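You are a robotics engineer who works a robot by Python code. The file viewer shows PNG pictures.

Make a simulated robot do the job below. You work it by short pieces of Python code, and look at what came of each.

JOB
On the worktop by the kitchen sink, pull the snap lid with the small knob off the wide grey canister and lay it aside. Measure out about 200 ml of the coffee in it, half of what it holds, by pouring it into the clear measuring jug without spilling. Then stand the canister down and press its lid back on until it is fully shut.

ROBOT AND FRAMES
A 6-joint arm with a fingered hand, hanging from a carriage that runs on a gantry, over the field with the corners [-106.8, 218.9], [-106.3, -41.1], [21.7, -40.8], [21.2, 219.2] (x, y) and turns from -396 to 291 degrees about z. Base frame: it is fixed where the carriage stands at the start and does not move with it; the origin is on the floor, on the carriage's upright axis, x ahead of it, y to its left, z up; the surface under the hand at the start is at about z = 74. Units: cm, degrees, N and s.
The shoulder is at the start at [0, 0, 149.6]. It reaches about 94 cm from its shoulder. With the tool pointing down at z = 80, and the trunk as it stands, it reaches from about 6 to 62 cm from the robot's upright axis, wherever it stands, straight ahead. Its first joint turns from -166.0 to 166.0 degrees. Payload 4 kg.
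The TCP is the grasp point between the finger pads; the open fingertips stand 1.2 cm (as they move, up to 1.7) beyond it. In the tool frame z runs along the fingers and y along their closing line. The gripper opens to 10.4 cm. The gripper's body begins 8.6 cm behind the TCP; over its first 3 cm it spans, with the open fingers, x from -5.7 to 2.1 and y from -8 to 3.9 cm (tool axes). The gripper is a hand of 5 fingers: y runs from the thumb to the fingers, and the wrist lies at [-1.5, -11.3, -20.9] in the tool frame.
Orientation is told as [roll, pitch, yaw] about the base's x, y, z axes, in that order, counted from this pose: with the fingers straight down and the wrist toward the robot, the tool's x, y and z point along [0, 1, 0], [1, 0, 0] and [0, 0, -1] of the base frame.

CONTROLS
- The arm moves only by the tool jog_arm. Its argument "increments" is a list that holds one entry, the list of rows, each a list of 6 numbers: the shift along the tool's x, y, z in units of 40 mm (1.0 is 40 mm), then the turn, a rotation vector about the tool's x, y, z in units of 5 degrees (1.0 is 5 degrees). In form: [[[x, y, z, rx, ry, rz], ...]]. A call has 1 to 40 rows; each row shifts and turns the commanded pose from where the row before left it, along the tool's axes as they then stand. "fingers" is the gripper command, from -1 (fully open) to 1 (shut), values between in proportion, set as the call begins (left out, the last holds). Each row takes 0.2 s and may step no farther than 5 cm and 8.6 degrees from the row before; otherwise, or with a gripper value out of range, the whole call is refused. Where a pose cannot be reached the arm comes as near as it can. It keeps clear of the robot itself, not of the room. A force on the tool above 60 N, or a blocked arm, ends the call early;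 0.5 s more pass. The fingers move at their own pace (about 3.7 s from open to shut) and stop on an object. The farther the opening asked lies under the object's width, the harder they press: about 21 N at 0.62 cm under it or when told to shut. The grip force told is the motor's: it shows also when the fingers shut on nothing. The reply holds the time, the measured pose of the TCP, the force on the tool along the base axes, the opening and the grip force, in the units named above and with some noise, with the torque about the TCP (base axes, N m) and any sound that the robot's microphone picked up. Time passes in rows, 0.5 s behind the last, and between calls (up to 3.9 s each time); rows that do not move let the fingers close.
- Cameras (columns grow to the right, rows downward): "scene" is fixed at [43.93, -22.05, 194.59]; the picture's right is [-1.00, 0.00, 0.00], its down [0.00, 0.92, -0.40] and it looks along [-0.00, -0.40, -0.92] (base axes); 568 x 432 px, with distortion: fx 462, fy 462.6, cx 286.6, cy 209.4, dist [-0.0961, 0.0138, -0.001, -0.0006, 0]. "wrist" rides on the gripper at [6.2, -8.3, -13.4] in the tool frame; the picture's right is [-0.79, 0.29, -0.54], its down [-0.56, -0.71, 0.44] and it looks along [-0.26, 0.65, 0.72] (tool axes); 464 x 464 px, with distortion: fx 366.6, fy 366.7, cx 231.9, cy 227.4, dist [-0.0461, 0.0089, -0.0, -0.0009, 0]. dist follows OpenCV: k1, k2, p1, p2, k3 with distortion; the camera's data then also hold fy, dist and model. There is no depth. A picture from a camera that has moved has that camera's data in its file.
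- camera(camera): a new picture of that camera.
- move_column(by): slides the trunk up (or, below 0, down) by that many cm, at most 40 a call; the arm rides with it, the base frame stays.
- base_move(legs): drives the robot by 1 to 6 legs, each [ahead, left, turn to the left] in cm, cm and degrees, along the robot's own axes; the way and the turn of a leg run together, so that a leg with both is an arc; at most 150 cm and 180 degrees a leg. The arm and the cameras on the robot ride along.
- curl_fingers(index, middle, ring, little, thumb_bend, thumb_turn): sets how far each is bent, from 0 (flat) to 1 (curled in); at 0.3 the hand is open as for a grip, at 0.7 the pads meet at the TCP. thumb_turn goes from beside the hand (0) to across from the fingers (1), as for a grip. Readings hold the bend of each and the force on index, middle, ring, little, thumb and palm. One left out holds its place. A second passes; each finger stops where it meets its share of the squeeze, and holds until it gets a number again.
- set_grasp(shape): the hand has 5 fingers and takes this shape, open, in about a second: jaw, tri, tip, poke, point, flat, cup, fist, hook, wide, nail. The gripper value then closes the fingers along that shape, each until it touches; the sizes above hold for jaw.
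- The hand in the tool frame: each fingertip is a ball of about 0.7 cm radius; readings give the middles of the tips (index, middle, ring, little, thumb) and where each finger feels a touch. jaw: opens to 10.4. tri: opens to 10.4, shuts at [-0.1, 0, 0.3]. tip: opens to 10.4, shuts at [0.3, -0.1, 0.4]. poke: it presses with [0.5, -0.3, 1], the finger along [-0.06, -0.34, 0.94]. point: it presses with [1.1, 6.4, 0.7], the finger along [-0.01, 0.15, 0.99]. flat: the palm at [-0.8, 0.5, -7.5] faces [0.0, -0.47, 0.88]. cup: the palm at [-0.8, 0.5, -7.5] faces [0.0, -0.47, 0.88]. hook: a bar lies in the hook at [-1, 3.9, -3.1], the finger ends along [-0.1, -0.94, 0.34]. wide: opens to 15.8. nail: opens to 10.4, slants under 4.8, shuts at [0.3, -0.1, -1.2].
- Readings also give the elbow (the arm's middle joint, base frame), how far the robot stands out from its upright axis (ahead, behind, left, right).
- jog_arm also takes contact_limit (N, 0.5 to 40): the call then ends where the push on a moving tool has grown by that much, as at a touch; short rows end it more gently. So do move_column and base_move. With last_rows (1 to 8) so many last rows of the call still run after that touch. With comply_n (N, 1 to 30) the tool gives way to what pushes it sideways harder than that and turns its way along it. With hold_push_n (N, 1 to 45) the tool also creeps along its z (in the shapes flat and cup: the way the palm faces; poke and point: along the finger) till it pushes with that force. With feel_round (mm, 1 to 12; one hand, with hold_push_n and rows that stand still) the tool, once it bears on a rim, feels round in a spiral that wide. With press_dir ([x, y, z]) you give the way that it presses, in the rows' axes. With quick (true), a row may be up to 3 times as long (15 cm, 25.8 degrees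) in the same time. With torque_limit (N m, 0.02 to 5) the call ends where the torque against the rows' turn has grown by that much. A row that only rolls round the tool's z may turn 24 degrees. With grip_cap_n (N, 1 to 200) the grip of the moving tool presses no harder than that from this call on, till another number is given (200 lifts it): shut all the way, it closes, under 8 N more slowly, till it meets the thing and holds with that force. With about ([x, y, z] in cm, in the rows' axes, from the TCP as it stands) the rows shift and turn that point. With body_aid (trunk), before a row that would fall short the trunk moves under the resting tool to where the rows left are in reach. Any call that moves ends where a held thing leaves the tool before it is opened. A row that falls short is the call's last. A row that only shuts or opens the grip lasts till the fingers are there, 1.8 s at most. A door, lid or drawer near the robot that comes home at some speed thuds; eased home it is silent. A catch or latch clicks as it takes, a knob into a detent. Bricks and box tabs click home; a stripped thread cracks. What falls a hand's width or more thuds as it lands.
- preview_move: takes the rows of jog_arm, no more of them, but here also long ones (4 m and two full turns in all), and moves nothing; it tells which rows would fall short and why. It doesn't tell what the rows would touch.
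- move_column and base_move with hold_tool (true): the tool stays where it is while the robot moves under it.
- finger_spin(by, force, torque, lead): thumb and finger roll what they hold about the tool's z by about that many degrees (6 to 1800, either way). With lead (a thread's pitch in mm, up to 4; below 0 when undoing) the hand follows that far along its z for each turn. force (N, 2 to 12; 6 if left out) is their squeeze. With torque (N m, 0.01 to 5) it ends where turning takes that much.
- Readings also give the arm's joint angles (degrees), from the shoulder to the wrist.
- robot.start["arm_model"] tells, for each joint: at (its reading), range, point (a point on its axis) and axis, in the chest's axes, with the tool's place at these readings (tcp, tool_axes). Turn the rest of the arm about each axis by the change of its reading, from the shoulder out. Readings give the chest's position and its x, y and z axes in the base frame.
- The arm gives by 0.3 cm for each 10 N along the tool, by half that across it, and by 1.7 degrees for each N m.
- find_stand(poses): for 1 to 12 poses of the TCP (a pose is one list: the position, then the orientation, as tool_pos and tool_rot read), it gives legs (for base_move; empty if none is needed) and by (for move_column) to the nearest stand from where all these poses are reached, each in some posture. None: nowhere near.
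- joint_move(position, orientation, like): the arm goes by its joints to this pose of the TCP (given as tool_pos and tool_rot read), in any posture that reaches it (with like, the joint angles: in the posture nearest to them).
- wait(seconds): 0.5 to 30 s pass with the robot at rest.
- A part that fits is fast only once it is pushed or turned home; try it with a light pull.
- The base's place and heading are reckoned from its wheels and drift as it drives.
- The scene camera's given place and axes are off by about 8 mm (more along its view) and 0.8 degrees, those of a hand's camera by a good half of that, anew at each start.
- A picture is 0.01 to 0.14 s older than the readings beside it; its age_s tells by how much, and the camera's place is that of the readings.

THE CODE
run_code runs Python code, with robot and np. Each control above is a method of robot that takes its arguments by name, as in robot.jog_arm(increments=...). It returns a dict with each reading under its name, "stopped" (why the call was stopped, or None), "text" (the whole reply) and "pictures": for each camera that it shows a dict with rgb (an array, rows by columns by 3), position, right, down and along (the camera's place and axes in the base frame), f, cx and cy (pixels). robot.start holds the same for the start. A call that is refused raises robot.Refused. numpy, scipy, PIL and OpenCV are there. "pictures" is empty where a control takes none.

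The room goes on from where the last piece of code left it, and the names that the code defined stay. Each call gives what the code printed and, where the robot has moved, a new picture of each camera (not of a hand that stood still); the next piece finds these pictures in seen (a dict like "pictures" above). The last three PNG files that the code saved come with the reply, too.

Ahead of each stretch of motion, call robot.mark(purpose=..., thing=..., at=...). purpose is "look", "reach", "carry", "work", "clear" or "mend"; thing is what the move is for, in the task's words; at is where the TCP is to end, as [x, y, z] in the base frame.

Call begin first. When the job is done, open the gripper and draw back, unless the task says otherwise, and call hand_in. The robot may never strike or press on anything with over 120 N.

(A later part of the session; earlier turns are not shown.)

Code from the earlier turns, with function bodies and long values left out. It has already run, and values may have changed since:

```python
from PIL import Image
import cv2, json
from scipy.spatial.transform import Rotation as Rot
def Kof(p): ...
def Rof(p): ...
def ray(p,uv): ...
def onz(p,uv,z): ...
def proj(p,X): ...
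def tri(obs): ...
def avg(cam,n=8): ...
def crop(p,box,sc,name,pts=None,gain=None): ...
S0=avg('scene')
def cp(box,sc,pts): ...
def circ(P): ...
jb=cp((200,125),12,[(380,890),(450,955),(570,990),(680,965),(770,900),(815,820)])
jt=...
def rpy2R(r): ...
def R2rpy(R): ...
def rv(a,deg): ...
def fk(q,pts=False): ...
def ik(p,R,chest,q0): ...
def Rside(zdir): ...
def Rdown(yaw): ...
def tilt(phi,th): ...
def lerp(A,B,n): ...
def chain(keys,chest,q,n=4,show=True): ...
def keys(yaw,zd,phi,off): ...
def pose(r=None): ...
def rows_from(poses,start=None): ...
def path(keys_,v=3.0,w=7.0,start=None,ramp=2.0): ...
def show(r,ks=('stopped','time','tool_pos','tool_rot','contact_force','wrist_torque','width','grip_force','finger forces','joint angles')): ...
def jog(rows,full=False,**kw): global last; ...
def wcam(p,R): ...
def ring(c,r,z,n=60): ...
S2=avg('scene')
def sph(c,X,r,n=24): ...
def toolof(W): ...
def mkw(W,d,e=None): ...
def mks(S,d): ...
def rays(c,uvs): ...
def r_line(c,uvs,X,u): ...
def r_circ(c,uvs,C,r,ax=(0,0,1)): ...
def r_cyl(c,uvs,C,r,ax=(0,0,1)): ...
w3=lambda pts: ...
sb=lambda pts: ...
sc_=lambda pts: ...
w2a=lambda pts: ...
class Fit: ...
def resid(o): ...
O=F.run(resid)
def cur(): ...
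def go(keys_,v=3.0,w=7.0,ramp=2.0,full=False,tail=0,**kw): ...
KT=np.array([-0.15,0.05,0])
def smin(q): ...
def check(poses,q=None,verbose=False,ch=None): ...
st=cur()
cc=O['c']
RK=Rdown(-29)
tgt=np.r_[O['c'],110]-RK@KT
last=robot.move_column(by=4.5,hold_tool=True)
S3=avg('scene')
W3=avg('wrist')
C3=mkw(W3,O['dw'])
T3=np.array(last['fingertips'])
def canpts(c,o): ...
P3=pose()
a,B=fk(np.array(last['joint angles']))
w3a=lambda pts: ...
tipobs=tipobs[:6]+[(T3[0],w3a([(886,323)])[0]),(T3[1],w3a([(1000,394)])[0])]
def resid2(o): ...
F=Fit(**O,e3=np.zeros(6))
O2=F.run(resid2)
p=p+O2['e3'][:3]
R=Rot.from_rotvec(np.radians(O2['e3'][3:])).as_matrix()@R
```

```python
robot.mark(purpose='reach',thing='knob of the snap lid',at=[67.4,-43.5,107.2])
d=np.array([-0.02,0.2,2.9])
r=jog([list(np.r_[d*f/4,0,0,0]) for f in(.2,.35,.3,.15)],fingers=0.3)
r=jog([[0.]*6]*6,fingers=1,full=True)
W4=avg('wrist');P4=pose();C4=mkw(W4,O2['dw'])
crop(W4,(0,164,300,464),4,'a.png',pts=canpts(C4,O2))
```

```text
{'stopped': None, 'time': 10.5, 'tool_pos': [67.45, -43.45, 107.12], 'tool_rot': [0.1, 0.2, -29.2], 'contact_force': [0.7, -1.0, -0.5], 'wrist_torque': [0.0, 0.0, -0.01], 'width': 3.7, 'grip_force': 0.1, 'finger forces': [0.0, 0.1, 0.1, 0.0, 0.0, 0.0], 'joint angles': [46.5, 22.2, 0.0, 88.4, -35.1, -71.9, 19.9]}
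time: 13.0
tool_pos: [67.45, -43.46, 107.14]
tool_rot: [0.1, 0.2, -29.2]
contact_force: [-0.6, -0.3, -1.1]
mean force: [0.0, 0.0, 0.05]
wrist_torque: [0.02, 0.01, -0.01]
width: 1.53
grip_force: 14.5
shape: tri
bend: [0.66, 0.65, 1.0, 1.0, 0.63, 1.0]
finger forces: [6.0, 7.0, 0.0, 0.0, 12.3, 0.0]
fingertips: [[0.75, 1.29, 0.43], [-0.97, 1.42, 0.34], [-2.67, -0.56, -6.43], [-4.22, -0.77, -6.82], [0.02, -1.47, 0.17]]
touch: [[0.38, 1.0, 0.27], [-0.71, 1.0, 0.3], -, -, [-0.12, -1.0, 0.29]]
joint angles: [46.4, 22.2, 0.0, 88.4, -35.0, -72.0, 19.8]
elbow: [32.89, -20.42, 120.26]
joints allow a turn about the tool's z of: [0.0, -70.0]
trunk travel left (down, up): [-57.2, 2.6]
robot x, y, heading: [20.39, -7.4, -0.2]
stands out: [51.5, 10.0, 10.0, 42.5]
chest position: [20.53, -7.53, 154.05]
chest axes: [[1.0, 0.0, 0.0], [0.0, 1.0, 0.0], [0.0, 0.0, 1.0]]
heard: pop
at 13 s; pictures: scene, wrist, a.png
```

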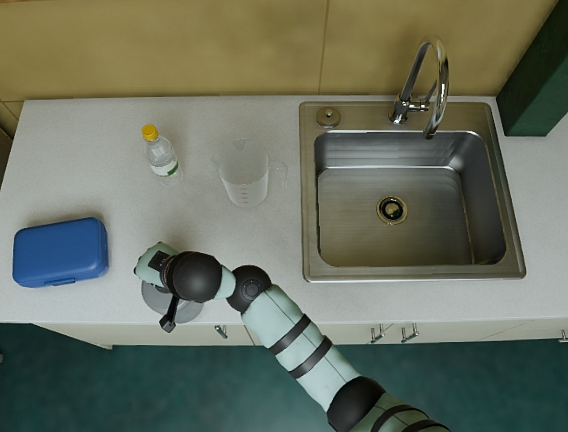

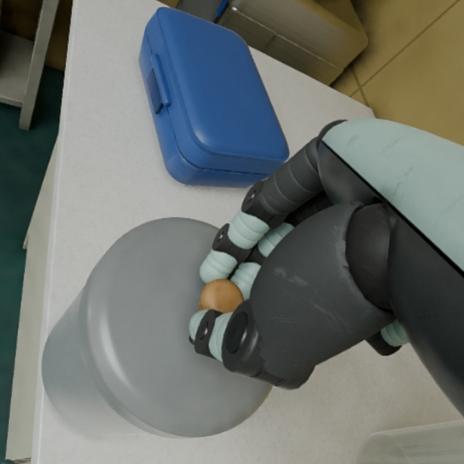

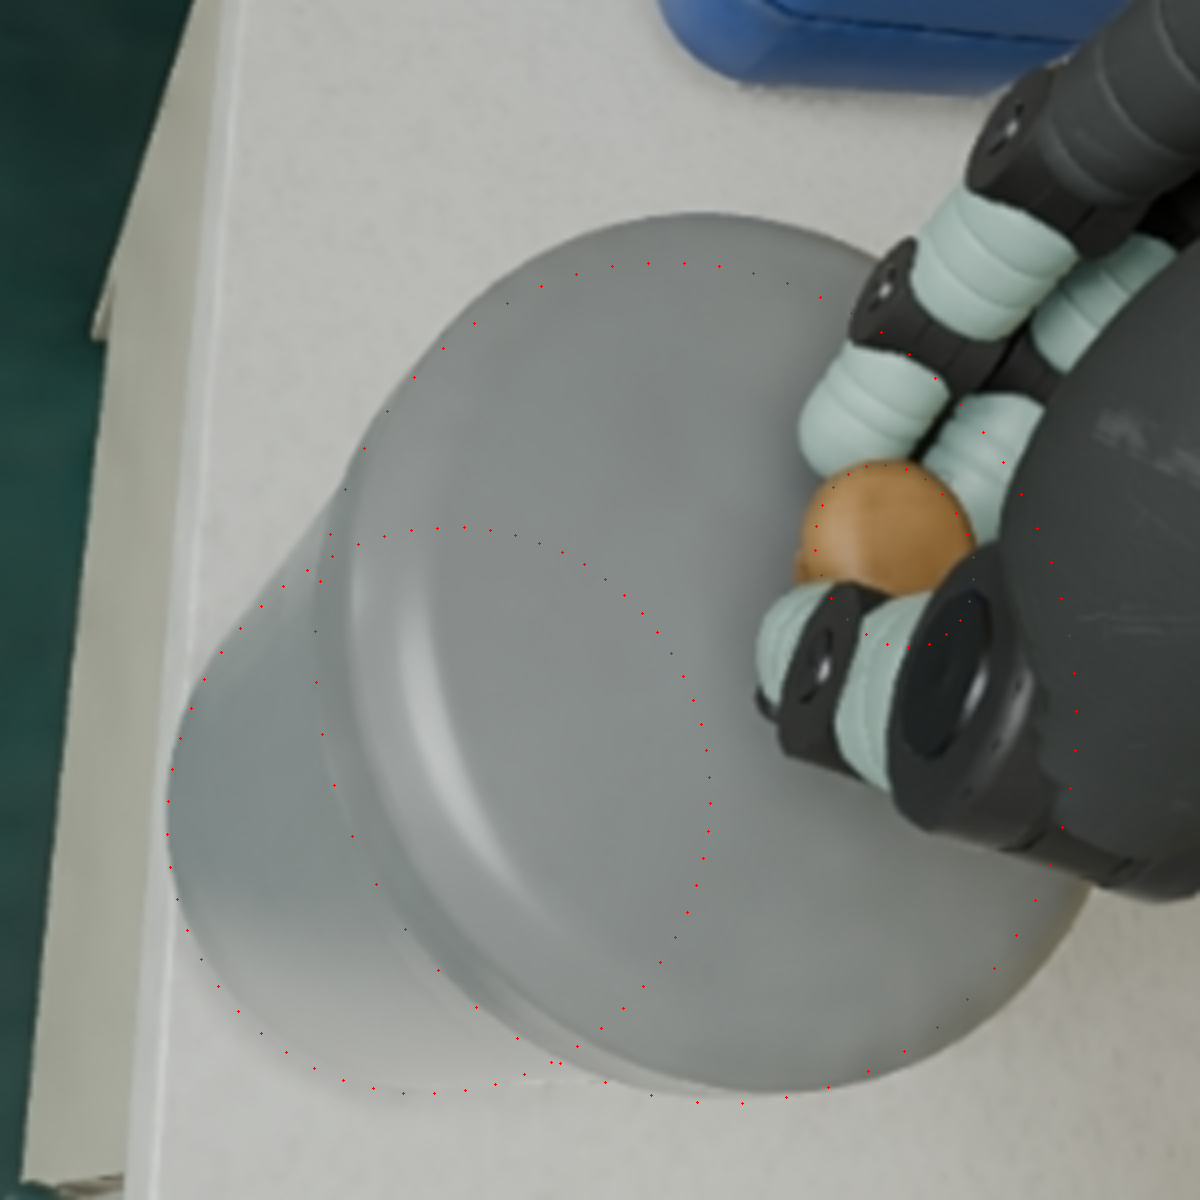

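```python
robot.mark(purpose='work',thing='snap lid',at=[67.4,-43.5,110.6])
r=jog([[0,0,-d/4,0,0,0] for d in(.15,.3,.4,.5,.6,.6,.6,.35)]+[[0.]*6]*3,full=True)
W5=avg('wrist');S5=avg('scene');P5=pose();C5=mkw(W5,O2['dw'])
crop(W5,(0,164,300,464),4,'a.png',pts=canpts(C5,O2))
```

```text
time: 15.3
tool_pos: [67.37, -43.43, 110.74]
tool_rot: [0.1, 0.2, -29.2]
contact_force: [0.4, -0.3, -1.0]
mean force: [-0.38, 0.25, -0.77]
wrist_torque: [-0.03, 0.03, 0.02]
width: 1.27
grip_force: 21.4
shape: tri
bend: [0.67, 0.66, 1.0, 1.0, 0.64, 1.0]
finger forces: [8.1, 9.8, 0.0, 0.0, 16.8, 0.1]
fingertips: [[0.69, 1.22, 0.35], [-0.98, 1.27, 0.44], [-2.72, -0.51, -6.59], [-4.33, -0.74, -7.06], [0.0, -1.47, 0.15]]
touch: [[0.43, 0.91, 0.19], [-0.79, 0.96, 0.25], -, -, [-0.15, -1.01, 0.33]]
joint angles: [48.6, 26.0, 0.0, 90.5, -53.0, -75.6, 36.5]
elbow: [33.67, -22.64, 121.78]
joints allow a turn about the tool's z of: [0.0, -30.0]
trunk travel left (down, up): [-57.2, 2.6]
robot x, y, heading: [20.39, -7.4, -0.2]
stands out: [51.4, 10.0, 10.0, 42.5]
chest position: [20.53, -7.53, 154.05]
chest axes: [[1.0, 0.0, 0.0], [0.0, 1.0, 0.0], [0.0, 0.0, 1.0]]
at 15 s; pictures: scene, wrist, a.png
```

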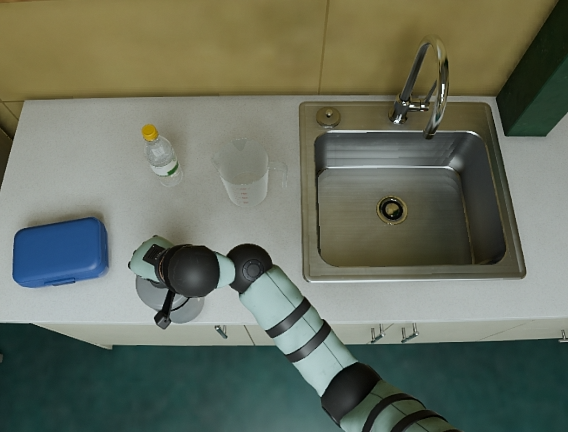

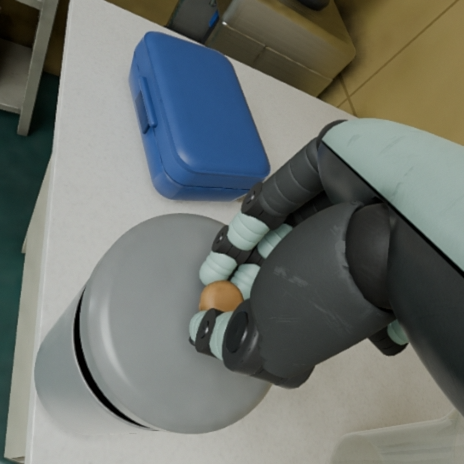

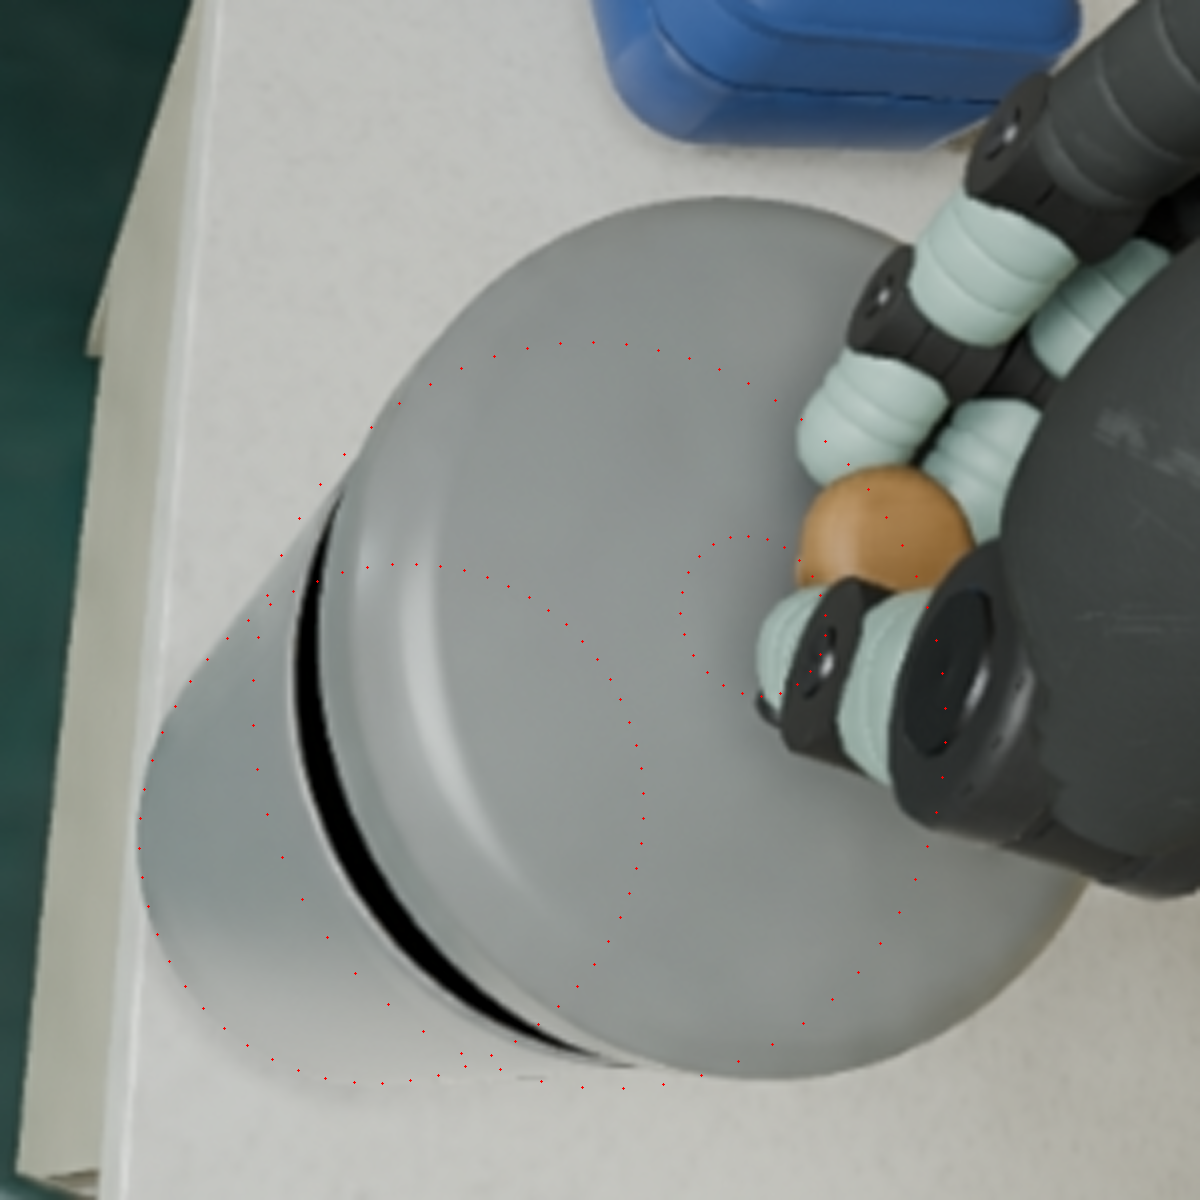

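```python
LP=np.array([50,-55.])
robot.mark(purpose='carry',thing='snap lid',at=[50,-55,94.9])
st=cur()
ks=[([57,-50.3,110],Rdown(-31)),([51,-54.3,103],Rdown(-33)),([50,-55,96.2],Rdown(-33))]
print(check(path(ks,start=st)))
r=go(ks,v=3.0)
r=jog([[0,0,.3/4,0,0,0]]*7,contact_limit=2.0,full=True)
W6=avg('wrist');S6=avg('scene');P6=pose()
crop(S6,(125,200,305,335),7,'a.png')
crop(W6,(0,0,464,464),2,'b.png')
```

```text
{'err': 0.0, 'marg': 7.4, 'dq': 9.1, 'smin': 3.6, 'q': array([ 72.1 ,  18.95,   0.  ,  73.22, -41.02, -54.67,   2.37])}
{'stopped': None, 'time': 18.2, 'tool_pos': [50.29, -55.27, 96.19], 'tool_rot': [0.0, -0.5, -32.9], 'contact_force': [-0.5, 0.0, 0.1], 'wrist_torque': [0.0, -0.02, -0.01], 'width': 1.27, 'grip_force': 14.7, 'finger forces': [6.6, 7.7, 0.0, 0.0, 13.0, 0.1], 'joint angles': [72.0, 19.2, 0.0, 72.6, -40.5, -53.9, 1.7]}
time: 19.9
tool_pos: [50.12, -55.26, 95.22]
tool_rot: [-0.1, -0.4, -32.9]
contact_force: [0.1, 0.7, 0.4]
wrist_torque: [0.04, 0.04, -0.03]
width: 1.45
grip_force: 17.0
shape: tri
bend: [0.66, 0.65, 1.0, 1.0, 0.64, 1.0]
finger forces: [7.5, 9.0, 0.0, 0.0, 14.9, 0.0]
fingertips: [[0.73, 1.33, 0.36], [-0.97, 1.42, 0.37], [-2.72, -0.51, -6.59], [-4.33, -0.74, -7.06], [0.05, -1.36, 0.28]]
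touch: [[0.48, 0.95, 0.32], [-0.88, 1.0, 0.29], -, -, [-0.09, -1.01, 0.34]]
joint angles: [71.8, 19.0, 0.0, 71.0, -38.7, -52.5, -0.3]
elbow: [25.52, -22.5, 119.51]
joints allow a turn about the tool's z of: [100.0, -40.0]
trunk travel left (down, up): [-57.1, 2.7]
robot x, y, heading: [20.39, -7.4, -0.2]
stands out: [34.0, 9.4, 9.4, 54.1]
chest position: [20.53, -7.53, 154.05]
chest axes: [[1.0, 0.0, 0.0], [0.0, 1.0, 0.0], [0.0, 0.0, 1.0]]
stopped in row 6: the force on the tool changed by as much as was asked; the commanded pose now lies on the row's line, as far along as the tool got
at 20 s; pictures: scene, wrist, a.png, b.png
```

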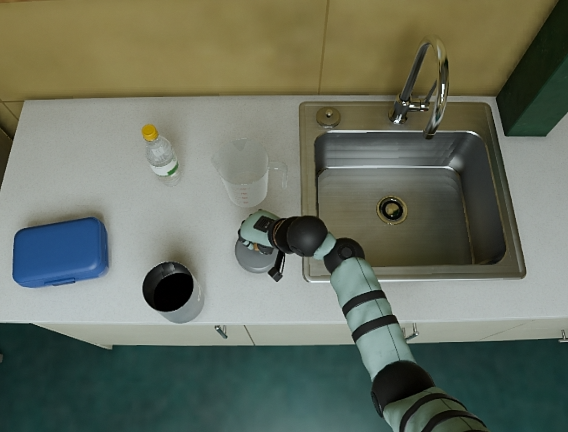

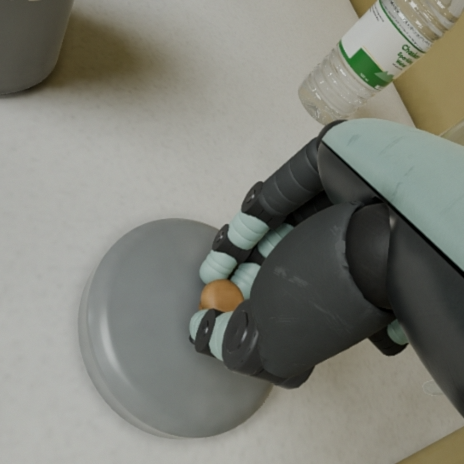

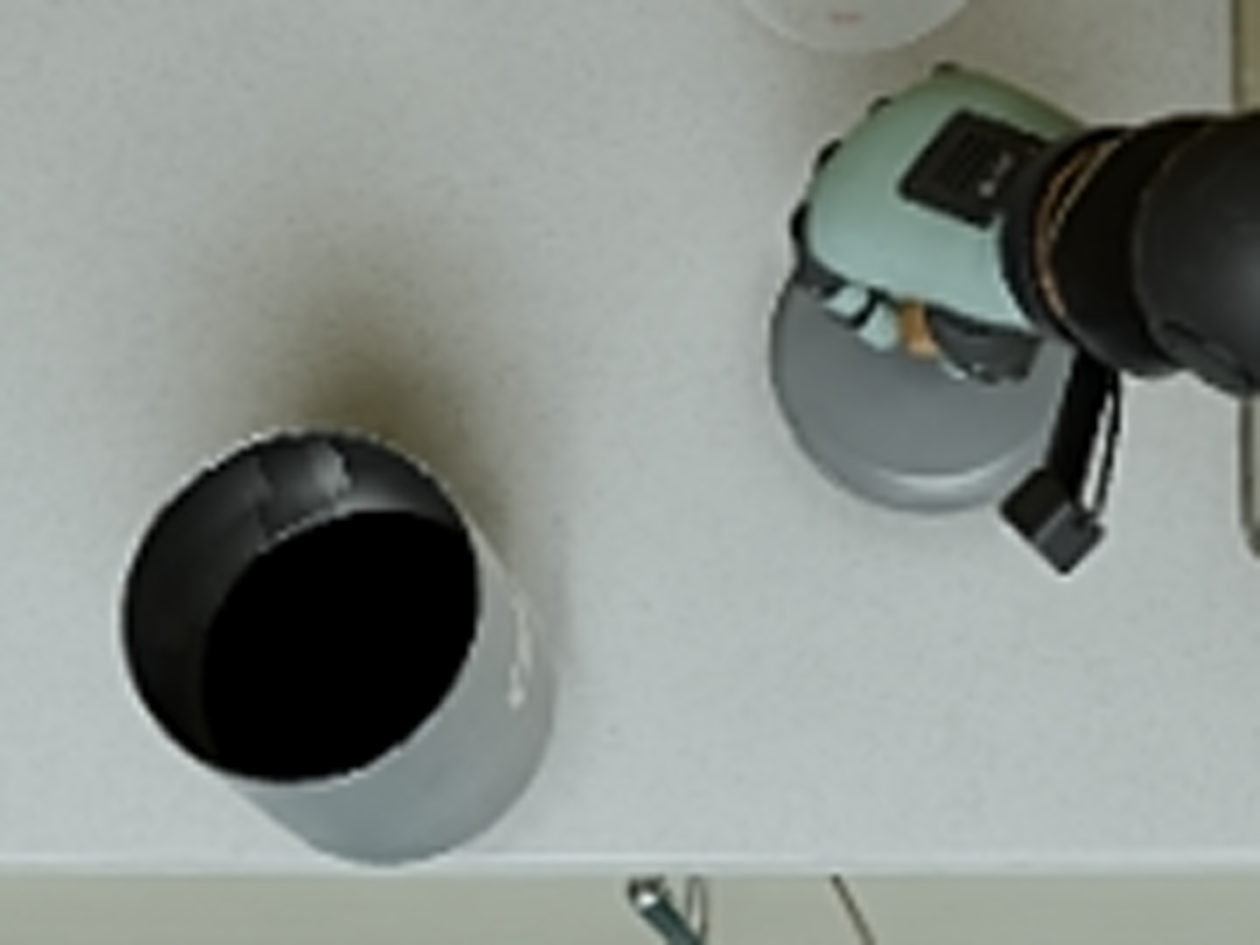

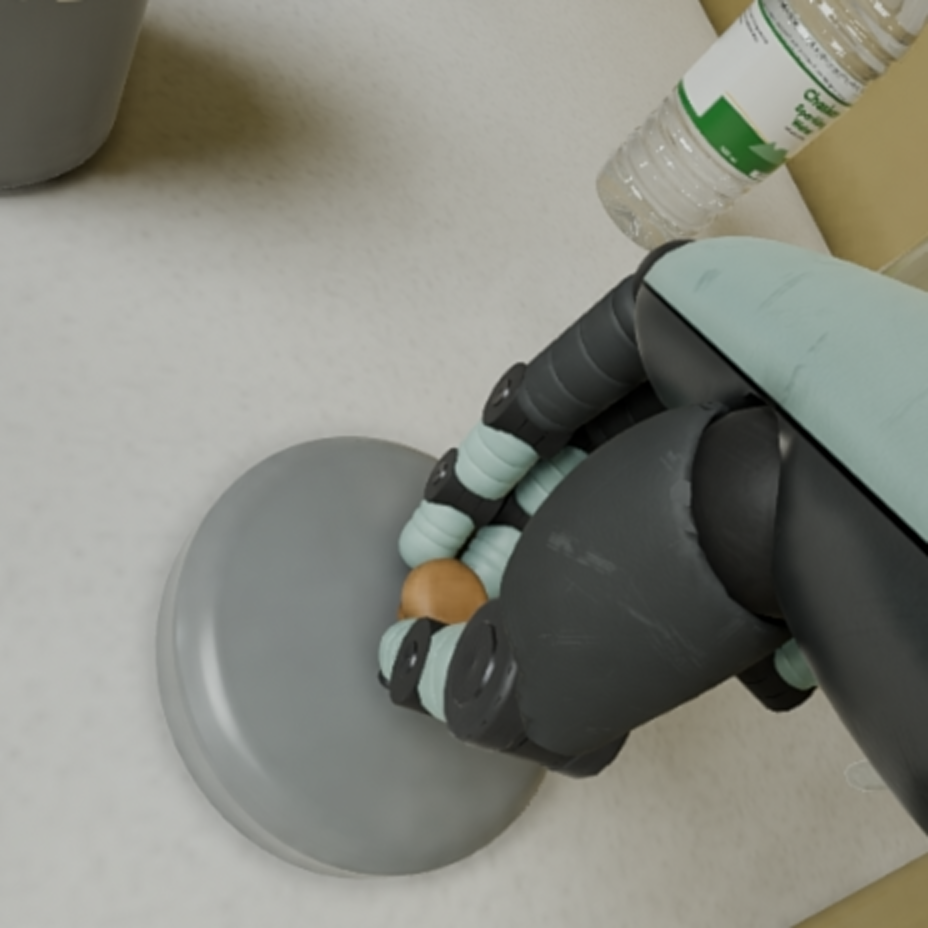

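```python
from scipy.ndimage import map_coordinates, gaussian_filter
SC=lambda S:mks(S,O2['ds'])
def edge_snap(p,uv,cen,rng=3,sign=0,ch=None,sig=0.5):
    g=gaussian_filter(np.array(p['rgb'],float).mean(2) if ch is None else ch,sig);out=[];st=[]
    t=np.arange(-rng,rng+.01,.05)
    for u in uv:
        n=(u-cen)/np.linalg.norm(u-cen);v=map_coordinates(g,[u[1]+t*n[1],u[0]+t*n[0]],order=3,mode='nearest');dv=np.gradient(v,t)
        dv=np.abs(dv) if sign==0 else dv*sign;i=np.argmax(dv);out.append(u+t[i]*n);st.append(dv[i])
    return np.array(out),np.array(st)
Sc=SC(S6);cc=O2['c']
u=proj(Sc,ring(cc,5.1,104.5,48));e,st_=edge_snap(S6,u,proj(Sc,np.r_[cc,104.5])[0],sign=1)
for z in(104,104.3,104.6,105): print('inner rim',z,circ([onz(Sc,a,z) for a in e]))
rimS6=e
liq=cp((125,200),7,[(205,690),(205,640),(228,590),(270,548),(320,522),(380,510),(430,515)])
for z in(95,95.5,96,96.5,97,97.5): print('liq',z,r_circ(Sc,liq,np.r_[cc,z],5.12))
Sj=SC(S0)
print('jbot',circ([onz(Sj,u,91.4) for u in jb]))
for z in(104,105,105.5,106,107): print('jtop',z,circ([onz(Sj,u,z) for u in jt]))
for nm,u in(('spout',(133,410)),('h1',(830,430)),('h2',(830,540)),('h3',(1000,450)),('h4',(1055,510)),('h5',(980,550))): print(nm,onz(Sj,cp((200,125),12,[u])[0],105.3))
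Sm=dict(S2);Sm['rgb']=(S2['rgb']+S3['rgb']+S5['rgb'])/3
crop(Sm,(200,125,300,215),12,'a.png',gain=(120,200))
crop(S6,(125,245,225,335),12,'b.png',gain=(0,80),pts=e)
```

```text
inner rim 104 (array([ 67.54, -43.71]), np.float64(5.172355851162241), np.float64(0.030127870295437967))
inner rim 104.3 (array([ 67.46, -43.63]), np.float64(5.155356670177483), np.float64(0.030028853689742455))
inner rim 104.6 (array([ 67.38, -43.56]), np.float64(5.13835748919335), np.float64(0.029929837084047083))
inner rim 105 (array([ 67.28, -43.46]), np.float64(5.11569191454776), np.float64(0.02979781494312166))
liq 95 [0.73 1.89 2.05 1.76 1.47 1.47 1.65]
liq 95.5 [0.14 1.18 1.27 0.97 0.73 0.86 1.2 ]
liq 96 [-0.45  0.46  0.48  0.18 -0.01  0.26  0.77]
liq 96.5 [-1.03 -0.25 -0.31 -0.63 -0.76 -0.34  0.34]
liq 97 [-1.61 -0.97 -1.11 -1.44 -1.51 -0.94 -0.07]
liq 97.5 [-2.18 -1.69 -1.92 -2.26 -2.26 -1.53 -0.46]
jbot (array([ 52.81, -71.61]), np.float64(4.960164202101785), np.float64(0.025894626648470066))
jtop 104 (array([ 53.24, -72.54]), np.float64(6.032865928311104), np.float64(0.07850197299278591))
jtop 105 (array([ 53.14, -71.98]), np.float64(5.966774974323387), np.float64(0.07764197206674511))
jtop 105.5 (array([ 53.08, -71.7 ]), np.float64(5.933729497328643), np.float64(0.07721197160372453))
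jtop 106 (array([ 53.03, -71.41]), np.float64(5.900684020335271), np.float64(0.07678197114070888))
jtop 107 (array([ 52.93, -70.85]), np.float64(5.834593066347053), np.float64(0.07592197021466736))
spout [ 60.23 -72.31 105.3 ]
h1 [ 47.24 -71.82 105.3 ]
h2 [ 47.22 -69.51 105.3 ]
h3 [ 44.09 -71.38 105.3 ]
h4 [ 43.08 -70.12 105.3 ]
h5 [ 44.46 -69.29 105.3 ]
at 20 s; pictures: a.png, b.png
```

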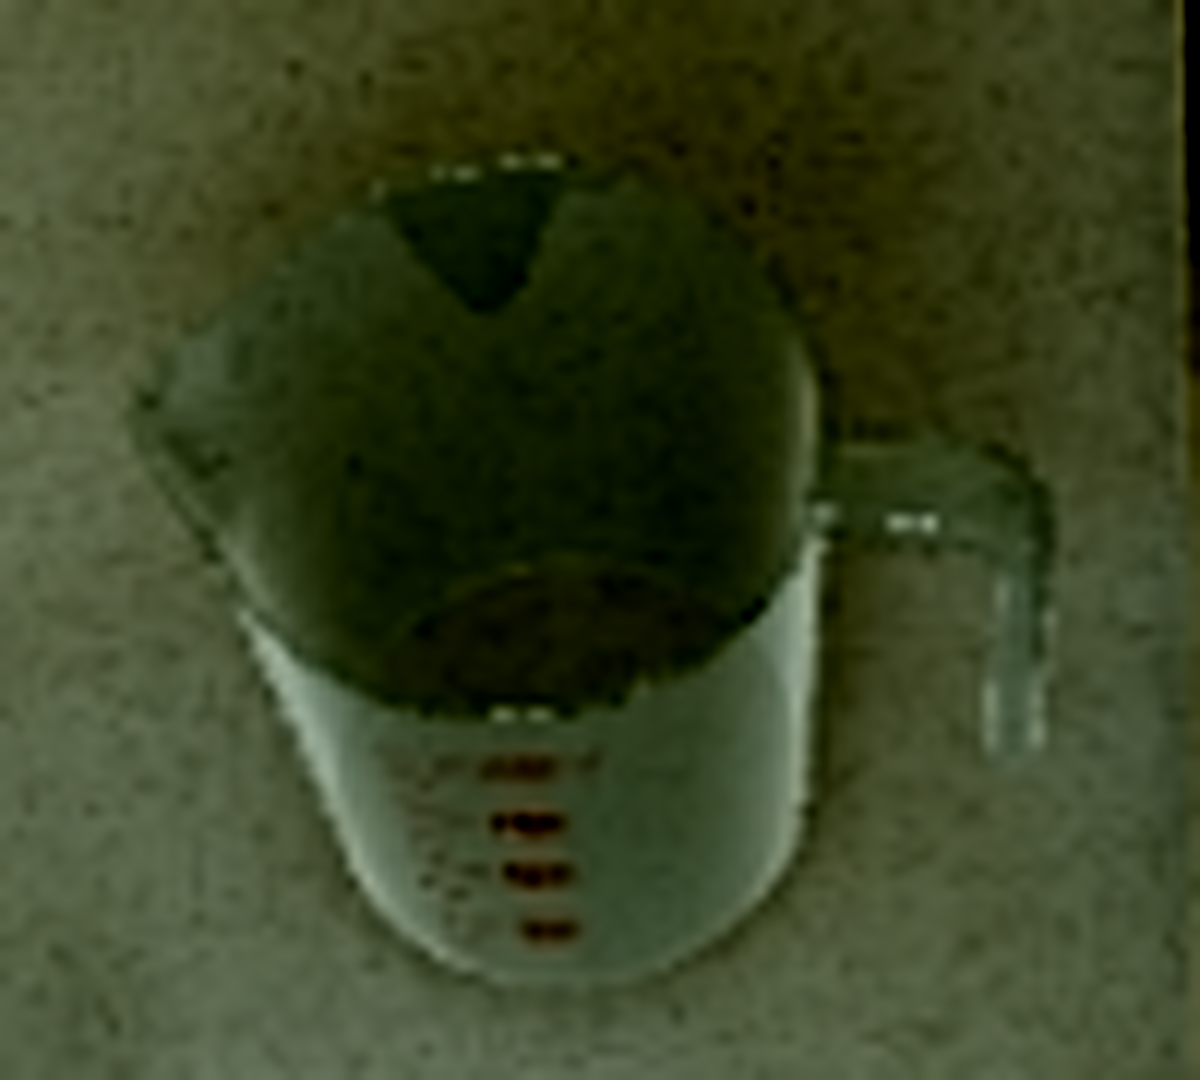

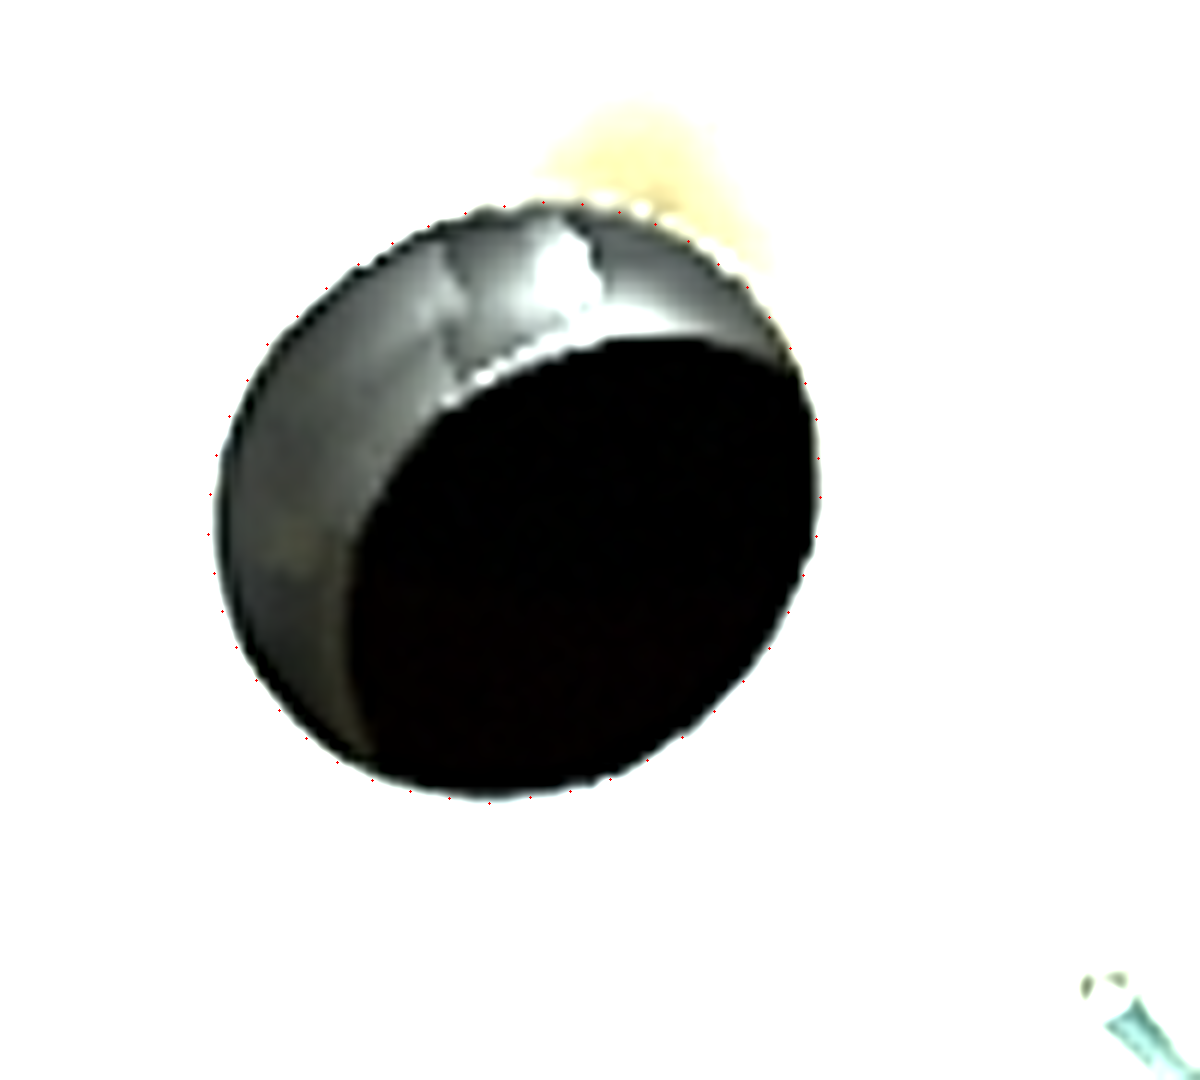

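```python
ZC=91.2;JC=np.array([52.85,-71.6]);JZ=105.8;JR=5.85;LP=np.array([50.1,-55.35])
def handmodel(kind):
    H=[]
    f={'wide':[(9,-1.5),(7.5,-3.5),(5.5,-5.5),(3,-7.5)],'jaw':[(5.9,.3),(6.4,-2),(5.8,-4),(4.5,-6),(3,-7.5)]}[kind]
    for x in(1.3,-1,-3.2,-5.6):
        for y,z in f:H.append((x,y,z,1))
    H+={'wide':[(0,-8.6,-1.5,.9),(0,-7.5,-4.5,1.2),(0,-5,-8,2.2)],'jaw':[(0,-5.95,.2,.9),(0,-6.2,-1.8,1.0),(0,-5.8,-4.2,1.3),(0,-4.5,-7.5,2.3)]}[kind]
    for x in(-4,-1.7,.5):
        for y,z in((2,-8.5),(-.5,-10.5),(-3,-12),(-5,-14)):H.append((x,y,z,1.9))
    H+=[(-1.5,-7,-15.3,3.2),(-1.5,-11.3,-20.9,3.8),(6.4,-8.8,-14,2.0)]
    return np.array(H,float)
def sd_cyl(X,c,r,z0,z1):
    a=np.linalg.norm(X[:,:2]-c,axis=1)-r;b=np.maximum(z0-X[:,2],X[:,2]-z1)
    return np.hypot(np.maximum(a,0),np.maximum(b,0))+np.minimum(np.maximum(a,b),0)
hd=np.array([np.cos(np.radians(171)),np.sin(np.radians(171))])
def obst(X,can=None,lid=True):
    o=dict(top=np.where(X[:,1]<-35,X[:,2]-ZC,99),jug=np.minimum(sd_cyl(X,JC,JR,ZC,JZ),sd_cyl(X,JC-hd*5.5,2,JZ-3,JZ)),handle=np.min([sd_cyl(X,JC+hd*t,1.3,ZC+4,JZ) for t in(6,7,8,9)],0),bottle=sd_cyl(X,np.array([72.7,-75.4]),3.4,ZC,113))
    if lid:o['lid']=np.minimum(sd_cyl(X,LP,5.5,ZC,ZC+2.3),sd_cyl(X,LP,1.1,ZC,ZC+4.6))
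    if can is not None:o['can']=sd_cyl(X,can,5.27,ZC,104.6)
    return o
def clear(poses,H,**k):
    m={}
    for p,R in poses:
        for a,v in obst(np.array(p)+H[:,:3]@R.T,**k).items(): m[a]=min(m.get(a,99),round(float((v-H[:,3]).min()),1))
    return m
RS=Rside(-23);GZ=99.0;DEP=1.3
PG=np.r_[cc,GZ]+RS[:,2]*DEP;PRE=np.r_[cc,GZ+.3]-RS[:,2]*8.5
st=cur()
def slerp(A,B,t): return Rot.from_rotvec(Rot.from_matrix(B@A.T).as_rotvec()*t).as_matrix()@A
ks=[(st[0]+[0,0,3],st[1]),([53,-49,102],slerp(st[1],RS,.4)),(PRE,RS)]
ps=path(ks,start=st,w=7.5);print(len(ps),check(ps,verbose=True));print(clear(ps[3:],handmodel('jaw'),can=cc))
q=check(ps)['q']
ps2=path([(PG,RS)],start=(PRE,RS));print(check(ps2,q=q),clear(ps2,handmodel('wide'),can=cc))
print(robot.preview_move(increments=[rows_from(ps+ps2,st)])['text'])
```

```text
[ 50.13 -55.19  95.85] [ -0.13  -0.55 -32.88] [ 72.03  18.99   0.    72.3  -40.07 -53.46   1.14] 0.0 -10.2
[ 50.13 -55.19  98.01] [ -0.13  -0.55 -32.88] [ 72.57  19.33   0.    75.88 -44.4  -56.35   5.77] 0.0 -9.3
[ 50.48 -54.37  99.94] [  3.82  -3.65 -36.23] [ 74.22  18.04   0.    80.11 -50.24 -54.84  15.44] 0.0 -9.4
[ 50.9  -53.39 100.71] [  8.87  -7.07 -40.59] [ 75.51  15.7    0.    82.97 -52.22 -50.91  22.26] 0.0 -10.0
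[ 51.34 -52.4  101.22] [ 14.21 -10.09 -45.28] [ 76.43  12.99   0.    85.39 -52.32 -46.54  27.5 ] 0.0 -10.5
[ 51.78 -51.42 101.58] [ 19.84 -12.66 -50.28] [ 76.97  10.04   0.    87.41 -51.15 -41.87  31.75] 0.0 -11.0
[ 52.25 -50.45 101.83] [ 25.74 -14.71 -55.56] [ 77.1    6.97   0.    88.99 -49.   -36.93  35.37] 0.0 -11.3
[ 52.74 -49.48 101.98] [ 31.85 -16.22 -61.09] [ 76.71   3.86   0.    90.06 -46.04 -31.67  38.59] 0.0 -11.5
[ 53.27 -48.53 102.  ] [ 38.13 -17.15 -66.78] [ 75.67   0.85   0.    90.52 -42.3  -26.04  41.64] 0.0 -11.4
[ 53.84 -47.59 101.98] [ 44.5  -17.46 -72.56] [ 73.87  -1.99   0.    90.51 -37.88 -20.12  44.87] 0.0 -11.0
[ 54.45 -46.65 101.94] [ 50.86 -17.17 -78.35] [ 71.14  -4.56   0.    90.05 -32.65 -13.92  48.52] 0.0 -10.5
[ 55.09 -45.72 101.84] [ 57.14 -16.26 -84.05] [ 67.28  -6.75   0.    89.09 -26.39  -7.48  52.83] 0.0 -9.8
[ 55.75 -44.79 101.68] [ 63.27 -14.78 -89.58] [ 62.07  -8.43   0.    87.54 -18.76  -0.89  58.13] 0.0 -9.0
[ 56.45 -43.87 101.44] [ 69.17 -12.74 -94.87] [55.33 -9.41  0.   85.27 -9.37  5.65 64.81] 0.0 -8.3
[ 57.18 -42.96 101.09] [ 74.81 -10.19 -99.88] [47.04 -9.45  0.   82.    2.11 11.73 73.3 ] 0.0 -7.7
[ 57.94 -42.06 100.63] [  80.16   -7.19 -104.58] [37.55 -8.21  0.   77.21 15.66 16.82 83.88] 0.0 -7.3
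[ 58.73 -41.17 100.04] [  85.22   -3.77 -108.95] [27.77 -5.32  0.   70.13 30.53 20.49 96.6 ] 0.0 -7.1
[ 59.34 -40.5   99.5 ] [  88.83   -0.97 -112.02] [ 20.9   -1.79   0.    62.57  41.85  22.25 107.52] 0.0 -6.4
[ 59.55 -40.28  99.3 ] [  90.    0. -113.] [ 18.78  -0.29   0.    59.44  45.58  22.69 111.48] 0.0 -6.0
19 {'err': 0.0, 'marg': 31.7, 'dq': 14.9, 'smin': 6.0, 'q': array([ 18.78,  -0.29,   0.  ,  59.44,  45.58,  22.69, 111.48])}
{'top': 1.5, 'jug': 2.9, 'handle': 7.7, 'bottle': 20.3, 'lid': 2.7, 'can': 3.8}
{'err': 0.22, 'marg': 17.0, 'dq': 16.5, 'smin': 0.0, 'q': array([ 19.26,  25.03,   0.  ,  19.03,  50.77,  32.85, 123.78])} {'top': 1.2, 'jug': 15.6, 'handle': 21.6, 'bottle': 20.9, 'lid': 2.3, 'can': 0.3}
would fall short: row 25 (row 25: the arm is stretched; short by 0.4 cm and 0.0 degrees; the last pose is in reach with the trunk moved by -5.0 cm; with body_aid the robot looks for a place from which the rows are in reach)
fingertips at the last pose, as now bent (base frame): [[68.4, -45.4, 99.6], [68.3, -45.5, 97.9], [62.6, -41.0, 96.2], [62.3, -40.6, 94.6], [69.3, -42.8, 98.9]]
at 20 s; pictures: scene, wrist
```

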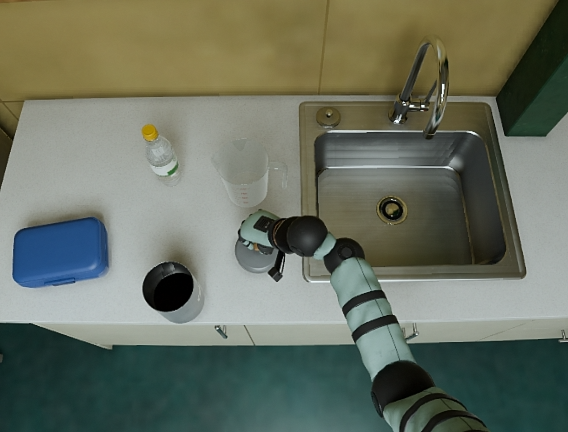

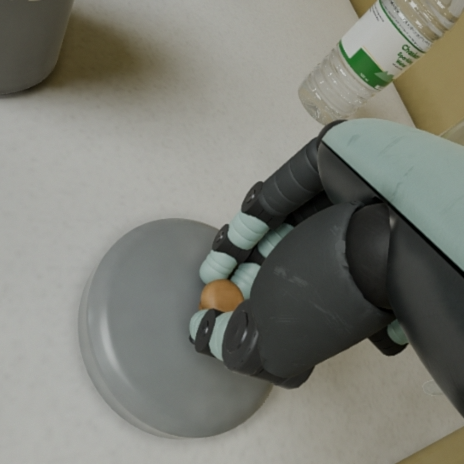

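```python
robot.mark(purpose='clear',thing='snap lid',at=[50.1,-55.2,98.2])
r=jog([[0.]*6],fingers=0.35)
robot.mark(purpose='reach',thing='grey canister',at=[float(v) for v in PG])
st=cur()
ks=[(st[0]+[0,0,3],st[1]),([53,-49,102.5],slerp(st[1],RS,.4)),(PRE+[0,0,3.8],RS)]
r=go(ks,w=7.5,fingers=-1)
last=robot.move_column(by=-4);show(last)
last=robot.set_grasp(shape='wide');print(last['text'])
W7=avg('wrist');S7=avg('scene');P7=pose();C7=mkw(W7,O2['dw'])
crop(W7,(0,0,464,464),2,'a.png',pts=np.r_[proj(C7,ring(cc,5.26,104.55)),proj(C7,ring(cc,5.26,91.2))])
crop(S7,(110,200,350,432),5,'b.png')
```

```text
{'stopped': None, 'time': 21.4, 'tool_pos': [50.12, -55.26, 95.21], 'tool_rot': [-0.1, -0.5, -32.9], 'contact_force': [-0.1, -0.5, 0.0], 'wrist_torque': [-0.01, -0.01, -0.01], 'width': 3.46, 'grip_force': 0.1, 'finger forces': [0.1, 0.1, 0.1, 0.1, 0.0, 0.0], 'joint angles': [71.8, 19.0, 0.0, 71.0, -38.7, -52.4, -0.3]}
{'stopped': None, 'time': 25.7, 'tool_pos': [59.54, -40.16, 103.15], 'tool_rot': [89.7, -0.2, -113.0], 'contact_force': [0.2, 0.7, -0.2], 'wrist_torque': [0.04, -0.05, 0.03], 'width': 10.38, 'grip_force': 0.1, 'finger forces': [0.1, 0.1, 0.0, 0.0, 0.0, 0.1], 'joint angles': [19.3, -4.8, 0.0, 73.4, 42.6, 15.9, 104.1]}
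{'stopped': None, 'time': 26.7, 'tool_pos': [59.62, -40.12, 99.13], 'tool_rot': [89.7, -0.2, -113.0], 'contact_force': [0.5, 0.2, 0.6], 'wrist_torque': [0.01, 0.02, 0.01], 'width': 10.38, 'grip_force': 0.0, 'finger forces': [0.0, 0.0, 0.0, 0.0, 0.0, 0.1], 'joint angles': [19.3, -4.8, 0.0, 73.3, 42.6, 16.0, 104.1]}
time: 27.6
tool_pos: [59.62, -40.13, 99.11]
tool_rot: [89.7, -0.2, -113.0]
contact_force: [-0.5, -0.5, 0.8]
wrist_torque: [-0.03, 0.02, -0.04]
width: 14.62
grip_force: 0.1
shape: wide
bend: [0.12, 0.15, 0.17, 0.08, 0.0, 0.96]
finger forces: [0.0, 0.0, 0.1, 0.0, 0.0, 0.0]
fingertips: [[1.41, 8.56, -1.64], [-1.02, 8.49, -1.55], [-3.28, 7.79, -1.36], [-5.83, 7.04, -3.12], [-0.07, -8.45, -1.32]]
joint angles: [19.3, -4.7, 0.0, 73.2, 42.7, 16.0, 104.1]
elbow: [21.17, -7.71, 112.52]
trunk travel left (down, up): [-53.1, 6.7]
robot x, y, heading: [20.39, -7.4, -0.2]
stands out: [42.3, 9.4, 9.4, 40.9]
chest position: [20.38, -7.46, 150.12]
chest axes: [[1.0, 0.0, 0.0], [0.0, 1.0, 0.0], [0.0, 0.0, 1.0]]
at 28 s; pictures: scene, wrist, a.png, b.png
```

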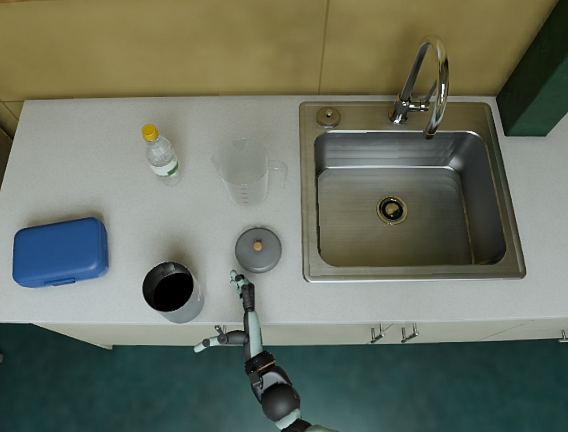

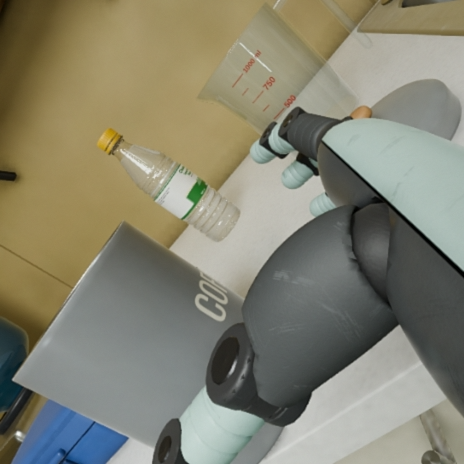

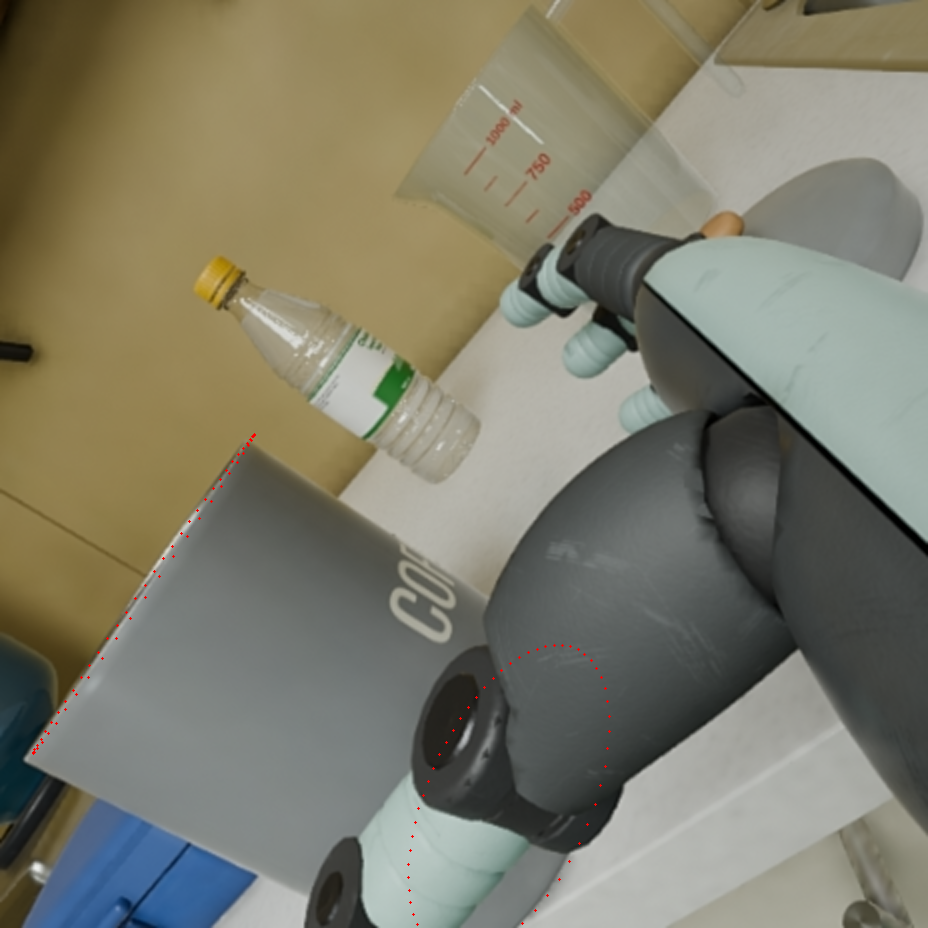

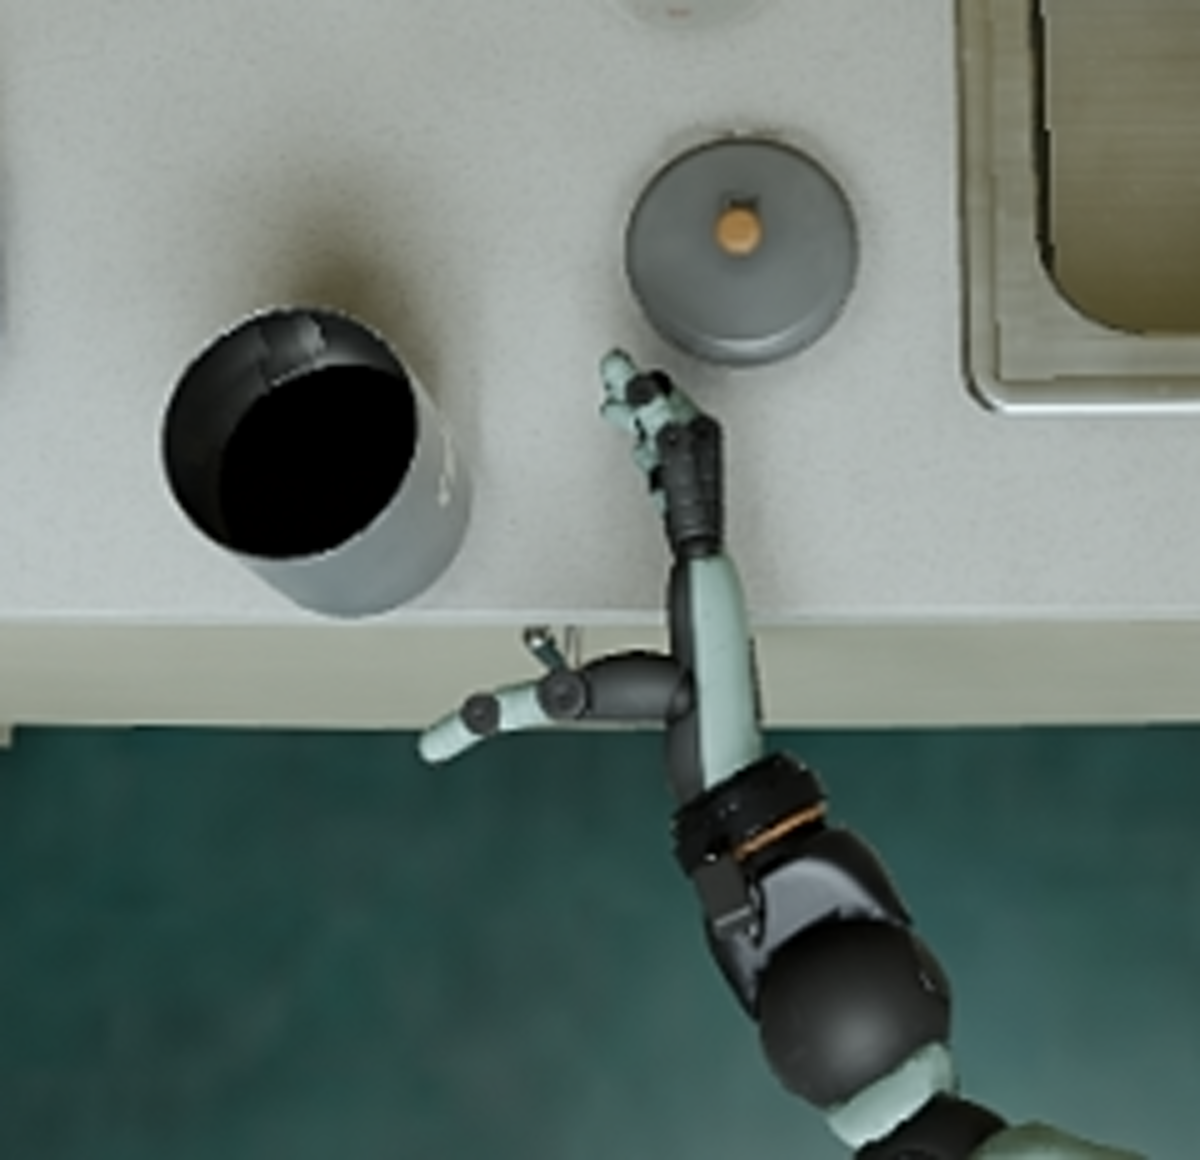

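```python
def rect(S,P,x,name,circles=()):
    c=SC(S);ys=np.arange(-12,12,.02);zs=np.arange(8,-14,-.02);Y,Z=np.meshgrid(ys,zs)
    X=P[0]+np.c_[np.full(Y.size,x),Y.ravel(),Z.ravel()]@P[1].T
    cam=(X-c['position'])@Rof(c).T;a=cam[:,0]/cam[:,2];b=cam[:,1]/cam[:,2];k1,k2,p1,p2,_=c['dist'];r2=a*a+b*b;f=1+k1*r2+k2*r2*r2
    u=(a*f+2*p1*a*b+p2*(r2+2*a*a))*c['f']+c['cx'];v=(b*f+p1*(r2+2*b*b)+2*p2*a*b)*c['fy']+c['cy']
    im=np.clip(cv2.remap(np.float32(S['rgb']),np.float32(u.reshape(Y.shape)),np.float32(v.reshape(Y.shape)),cv2.INTER_CUBIC),0,255).astype(np.uint8)
    px=lambda y,z:(int((y+12)/.02),int((8-z)/.02))
    for y in range(-12,12,2):
        for z in range(-14,8,2): cv2.circle(im,px(y,z),2 if (y or z) else 5,(255,255,0),-1)
    for y,z,r in circles: cv2.circle(im,px(y,z),int(r/.02),(255,0,0),1)
    Image.fromarray(im).save(name)
T7=np.array(last['fingertips'])
rect(S7,P7,0.3,'a.png',[(0,-1.3,5.26),(T7[4,1],T7[4,2],.7),(T7[0,1],T7[0,2],.7)])
crop(W7,(180,0,400,150),6,'b.png',pts=np.r_[proj(C7,ring(JC,JR,JZ)),proj(C7,ring(JC,4.96,91.3))])
crop(W7,(0,200,264,464),5,'c.png')
```

```text
at 28 s; pictures: a.png, b.png, c.png
```

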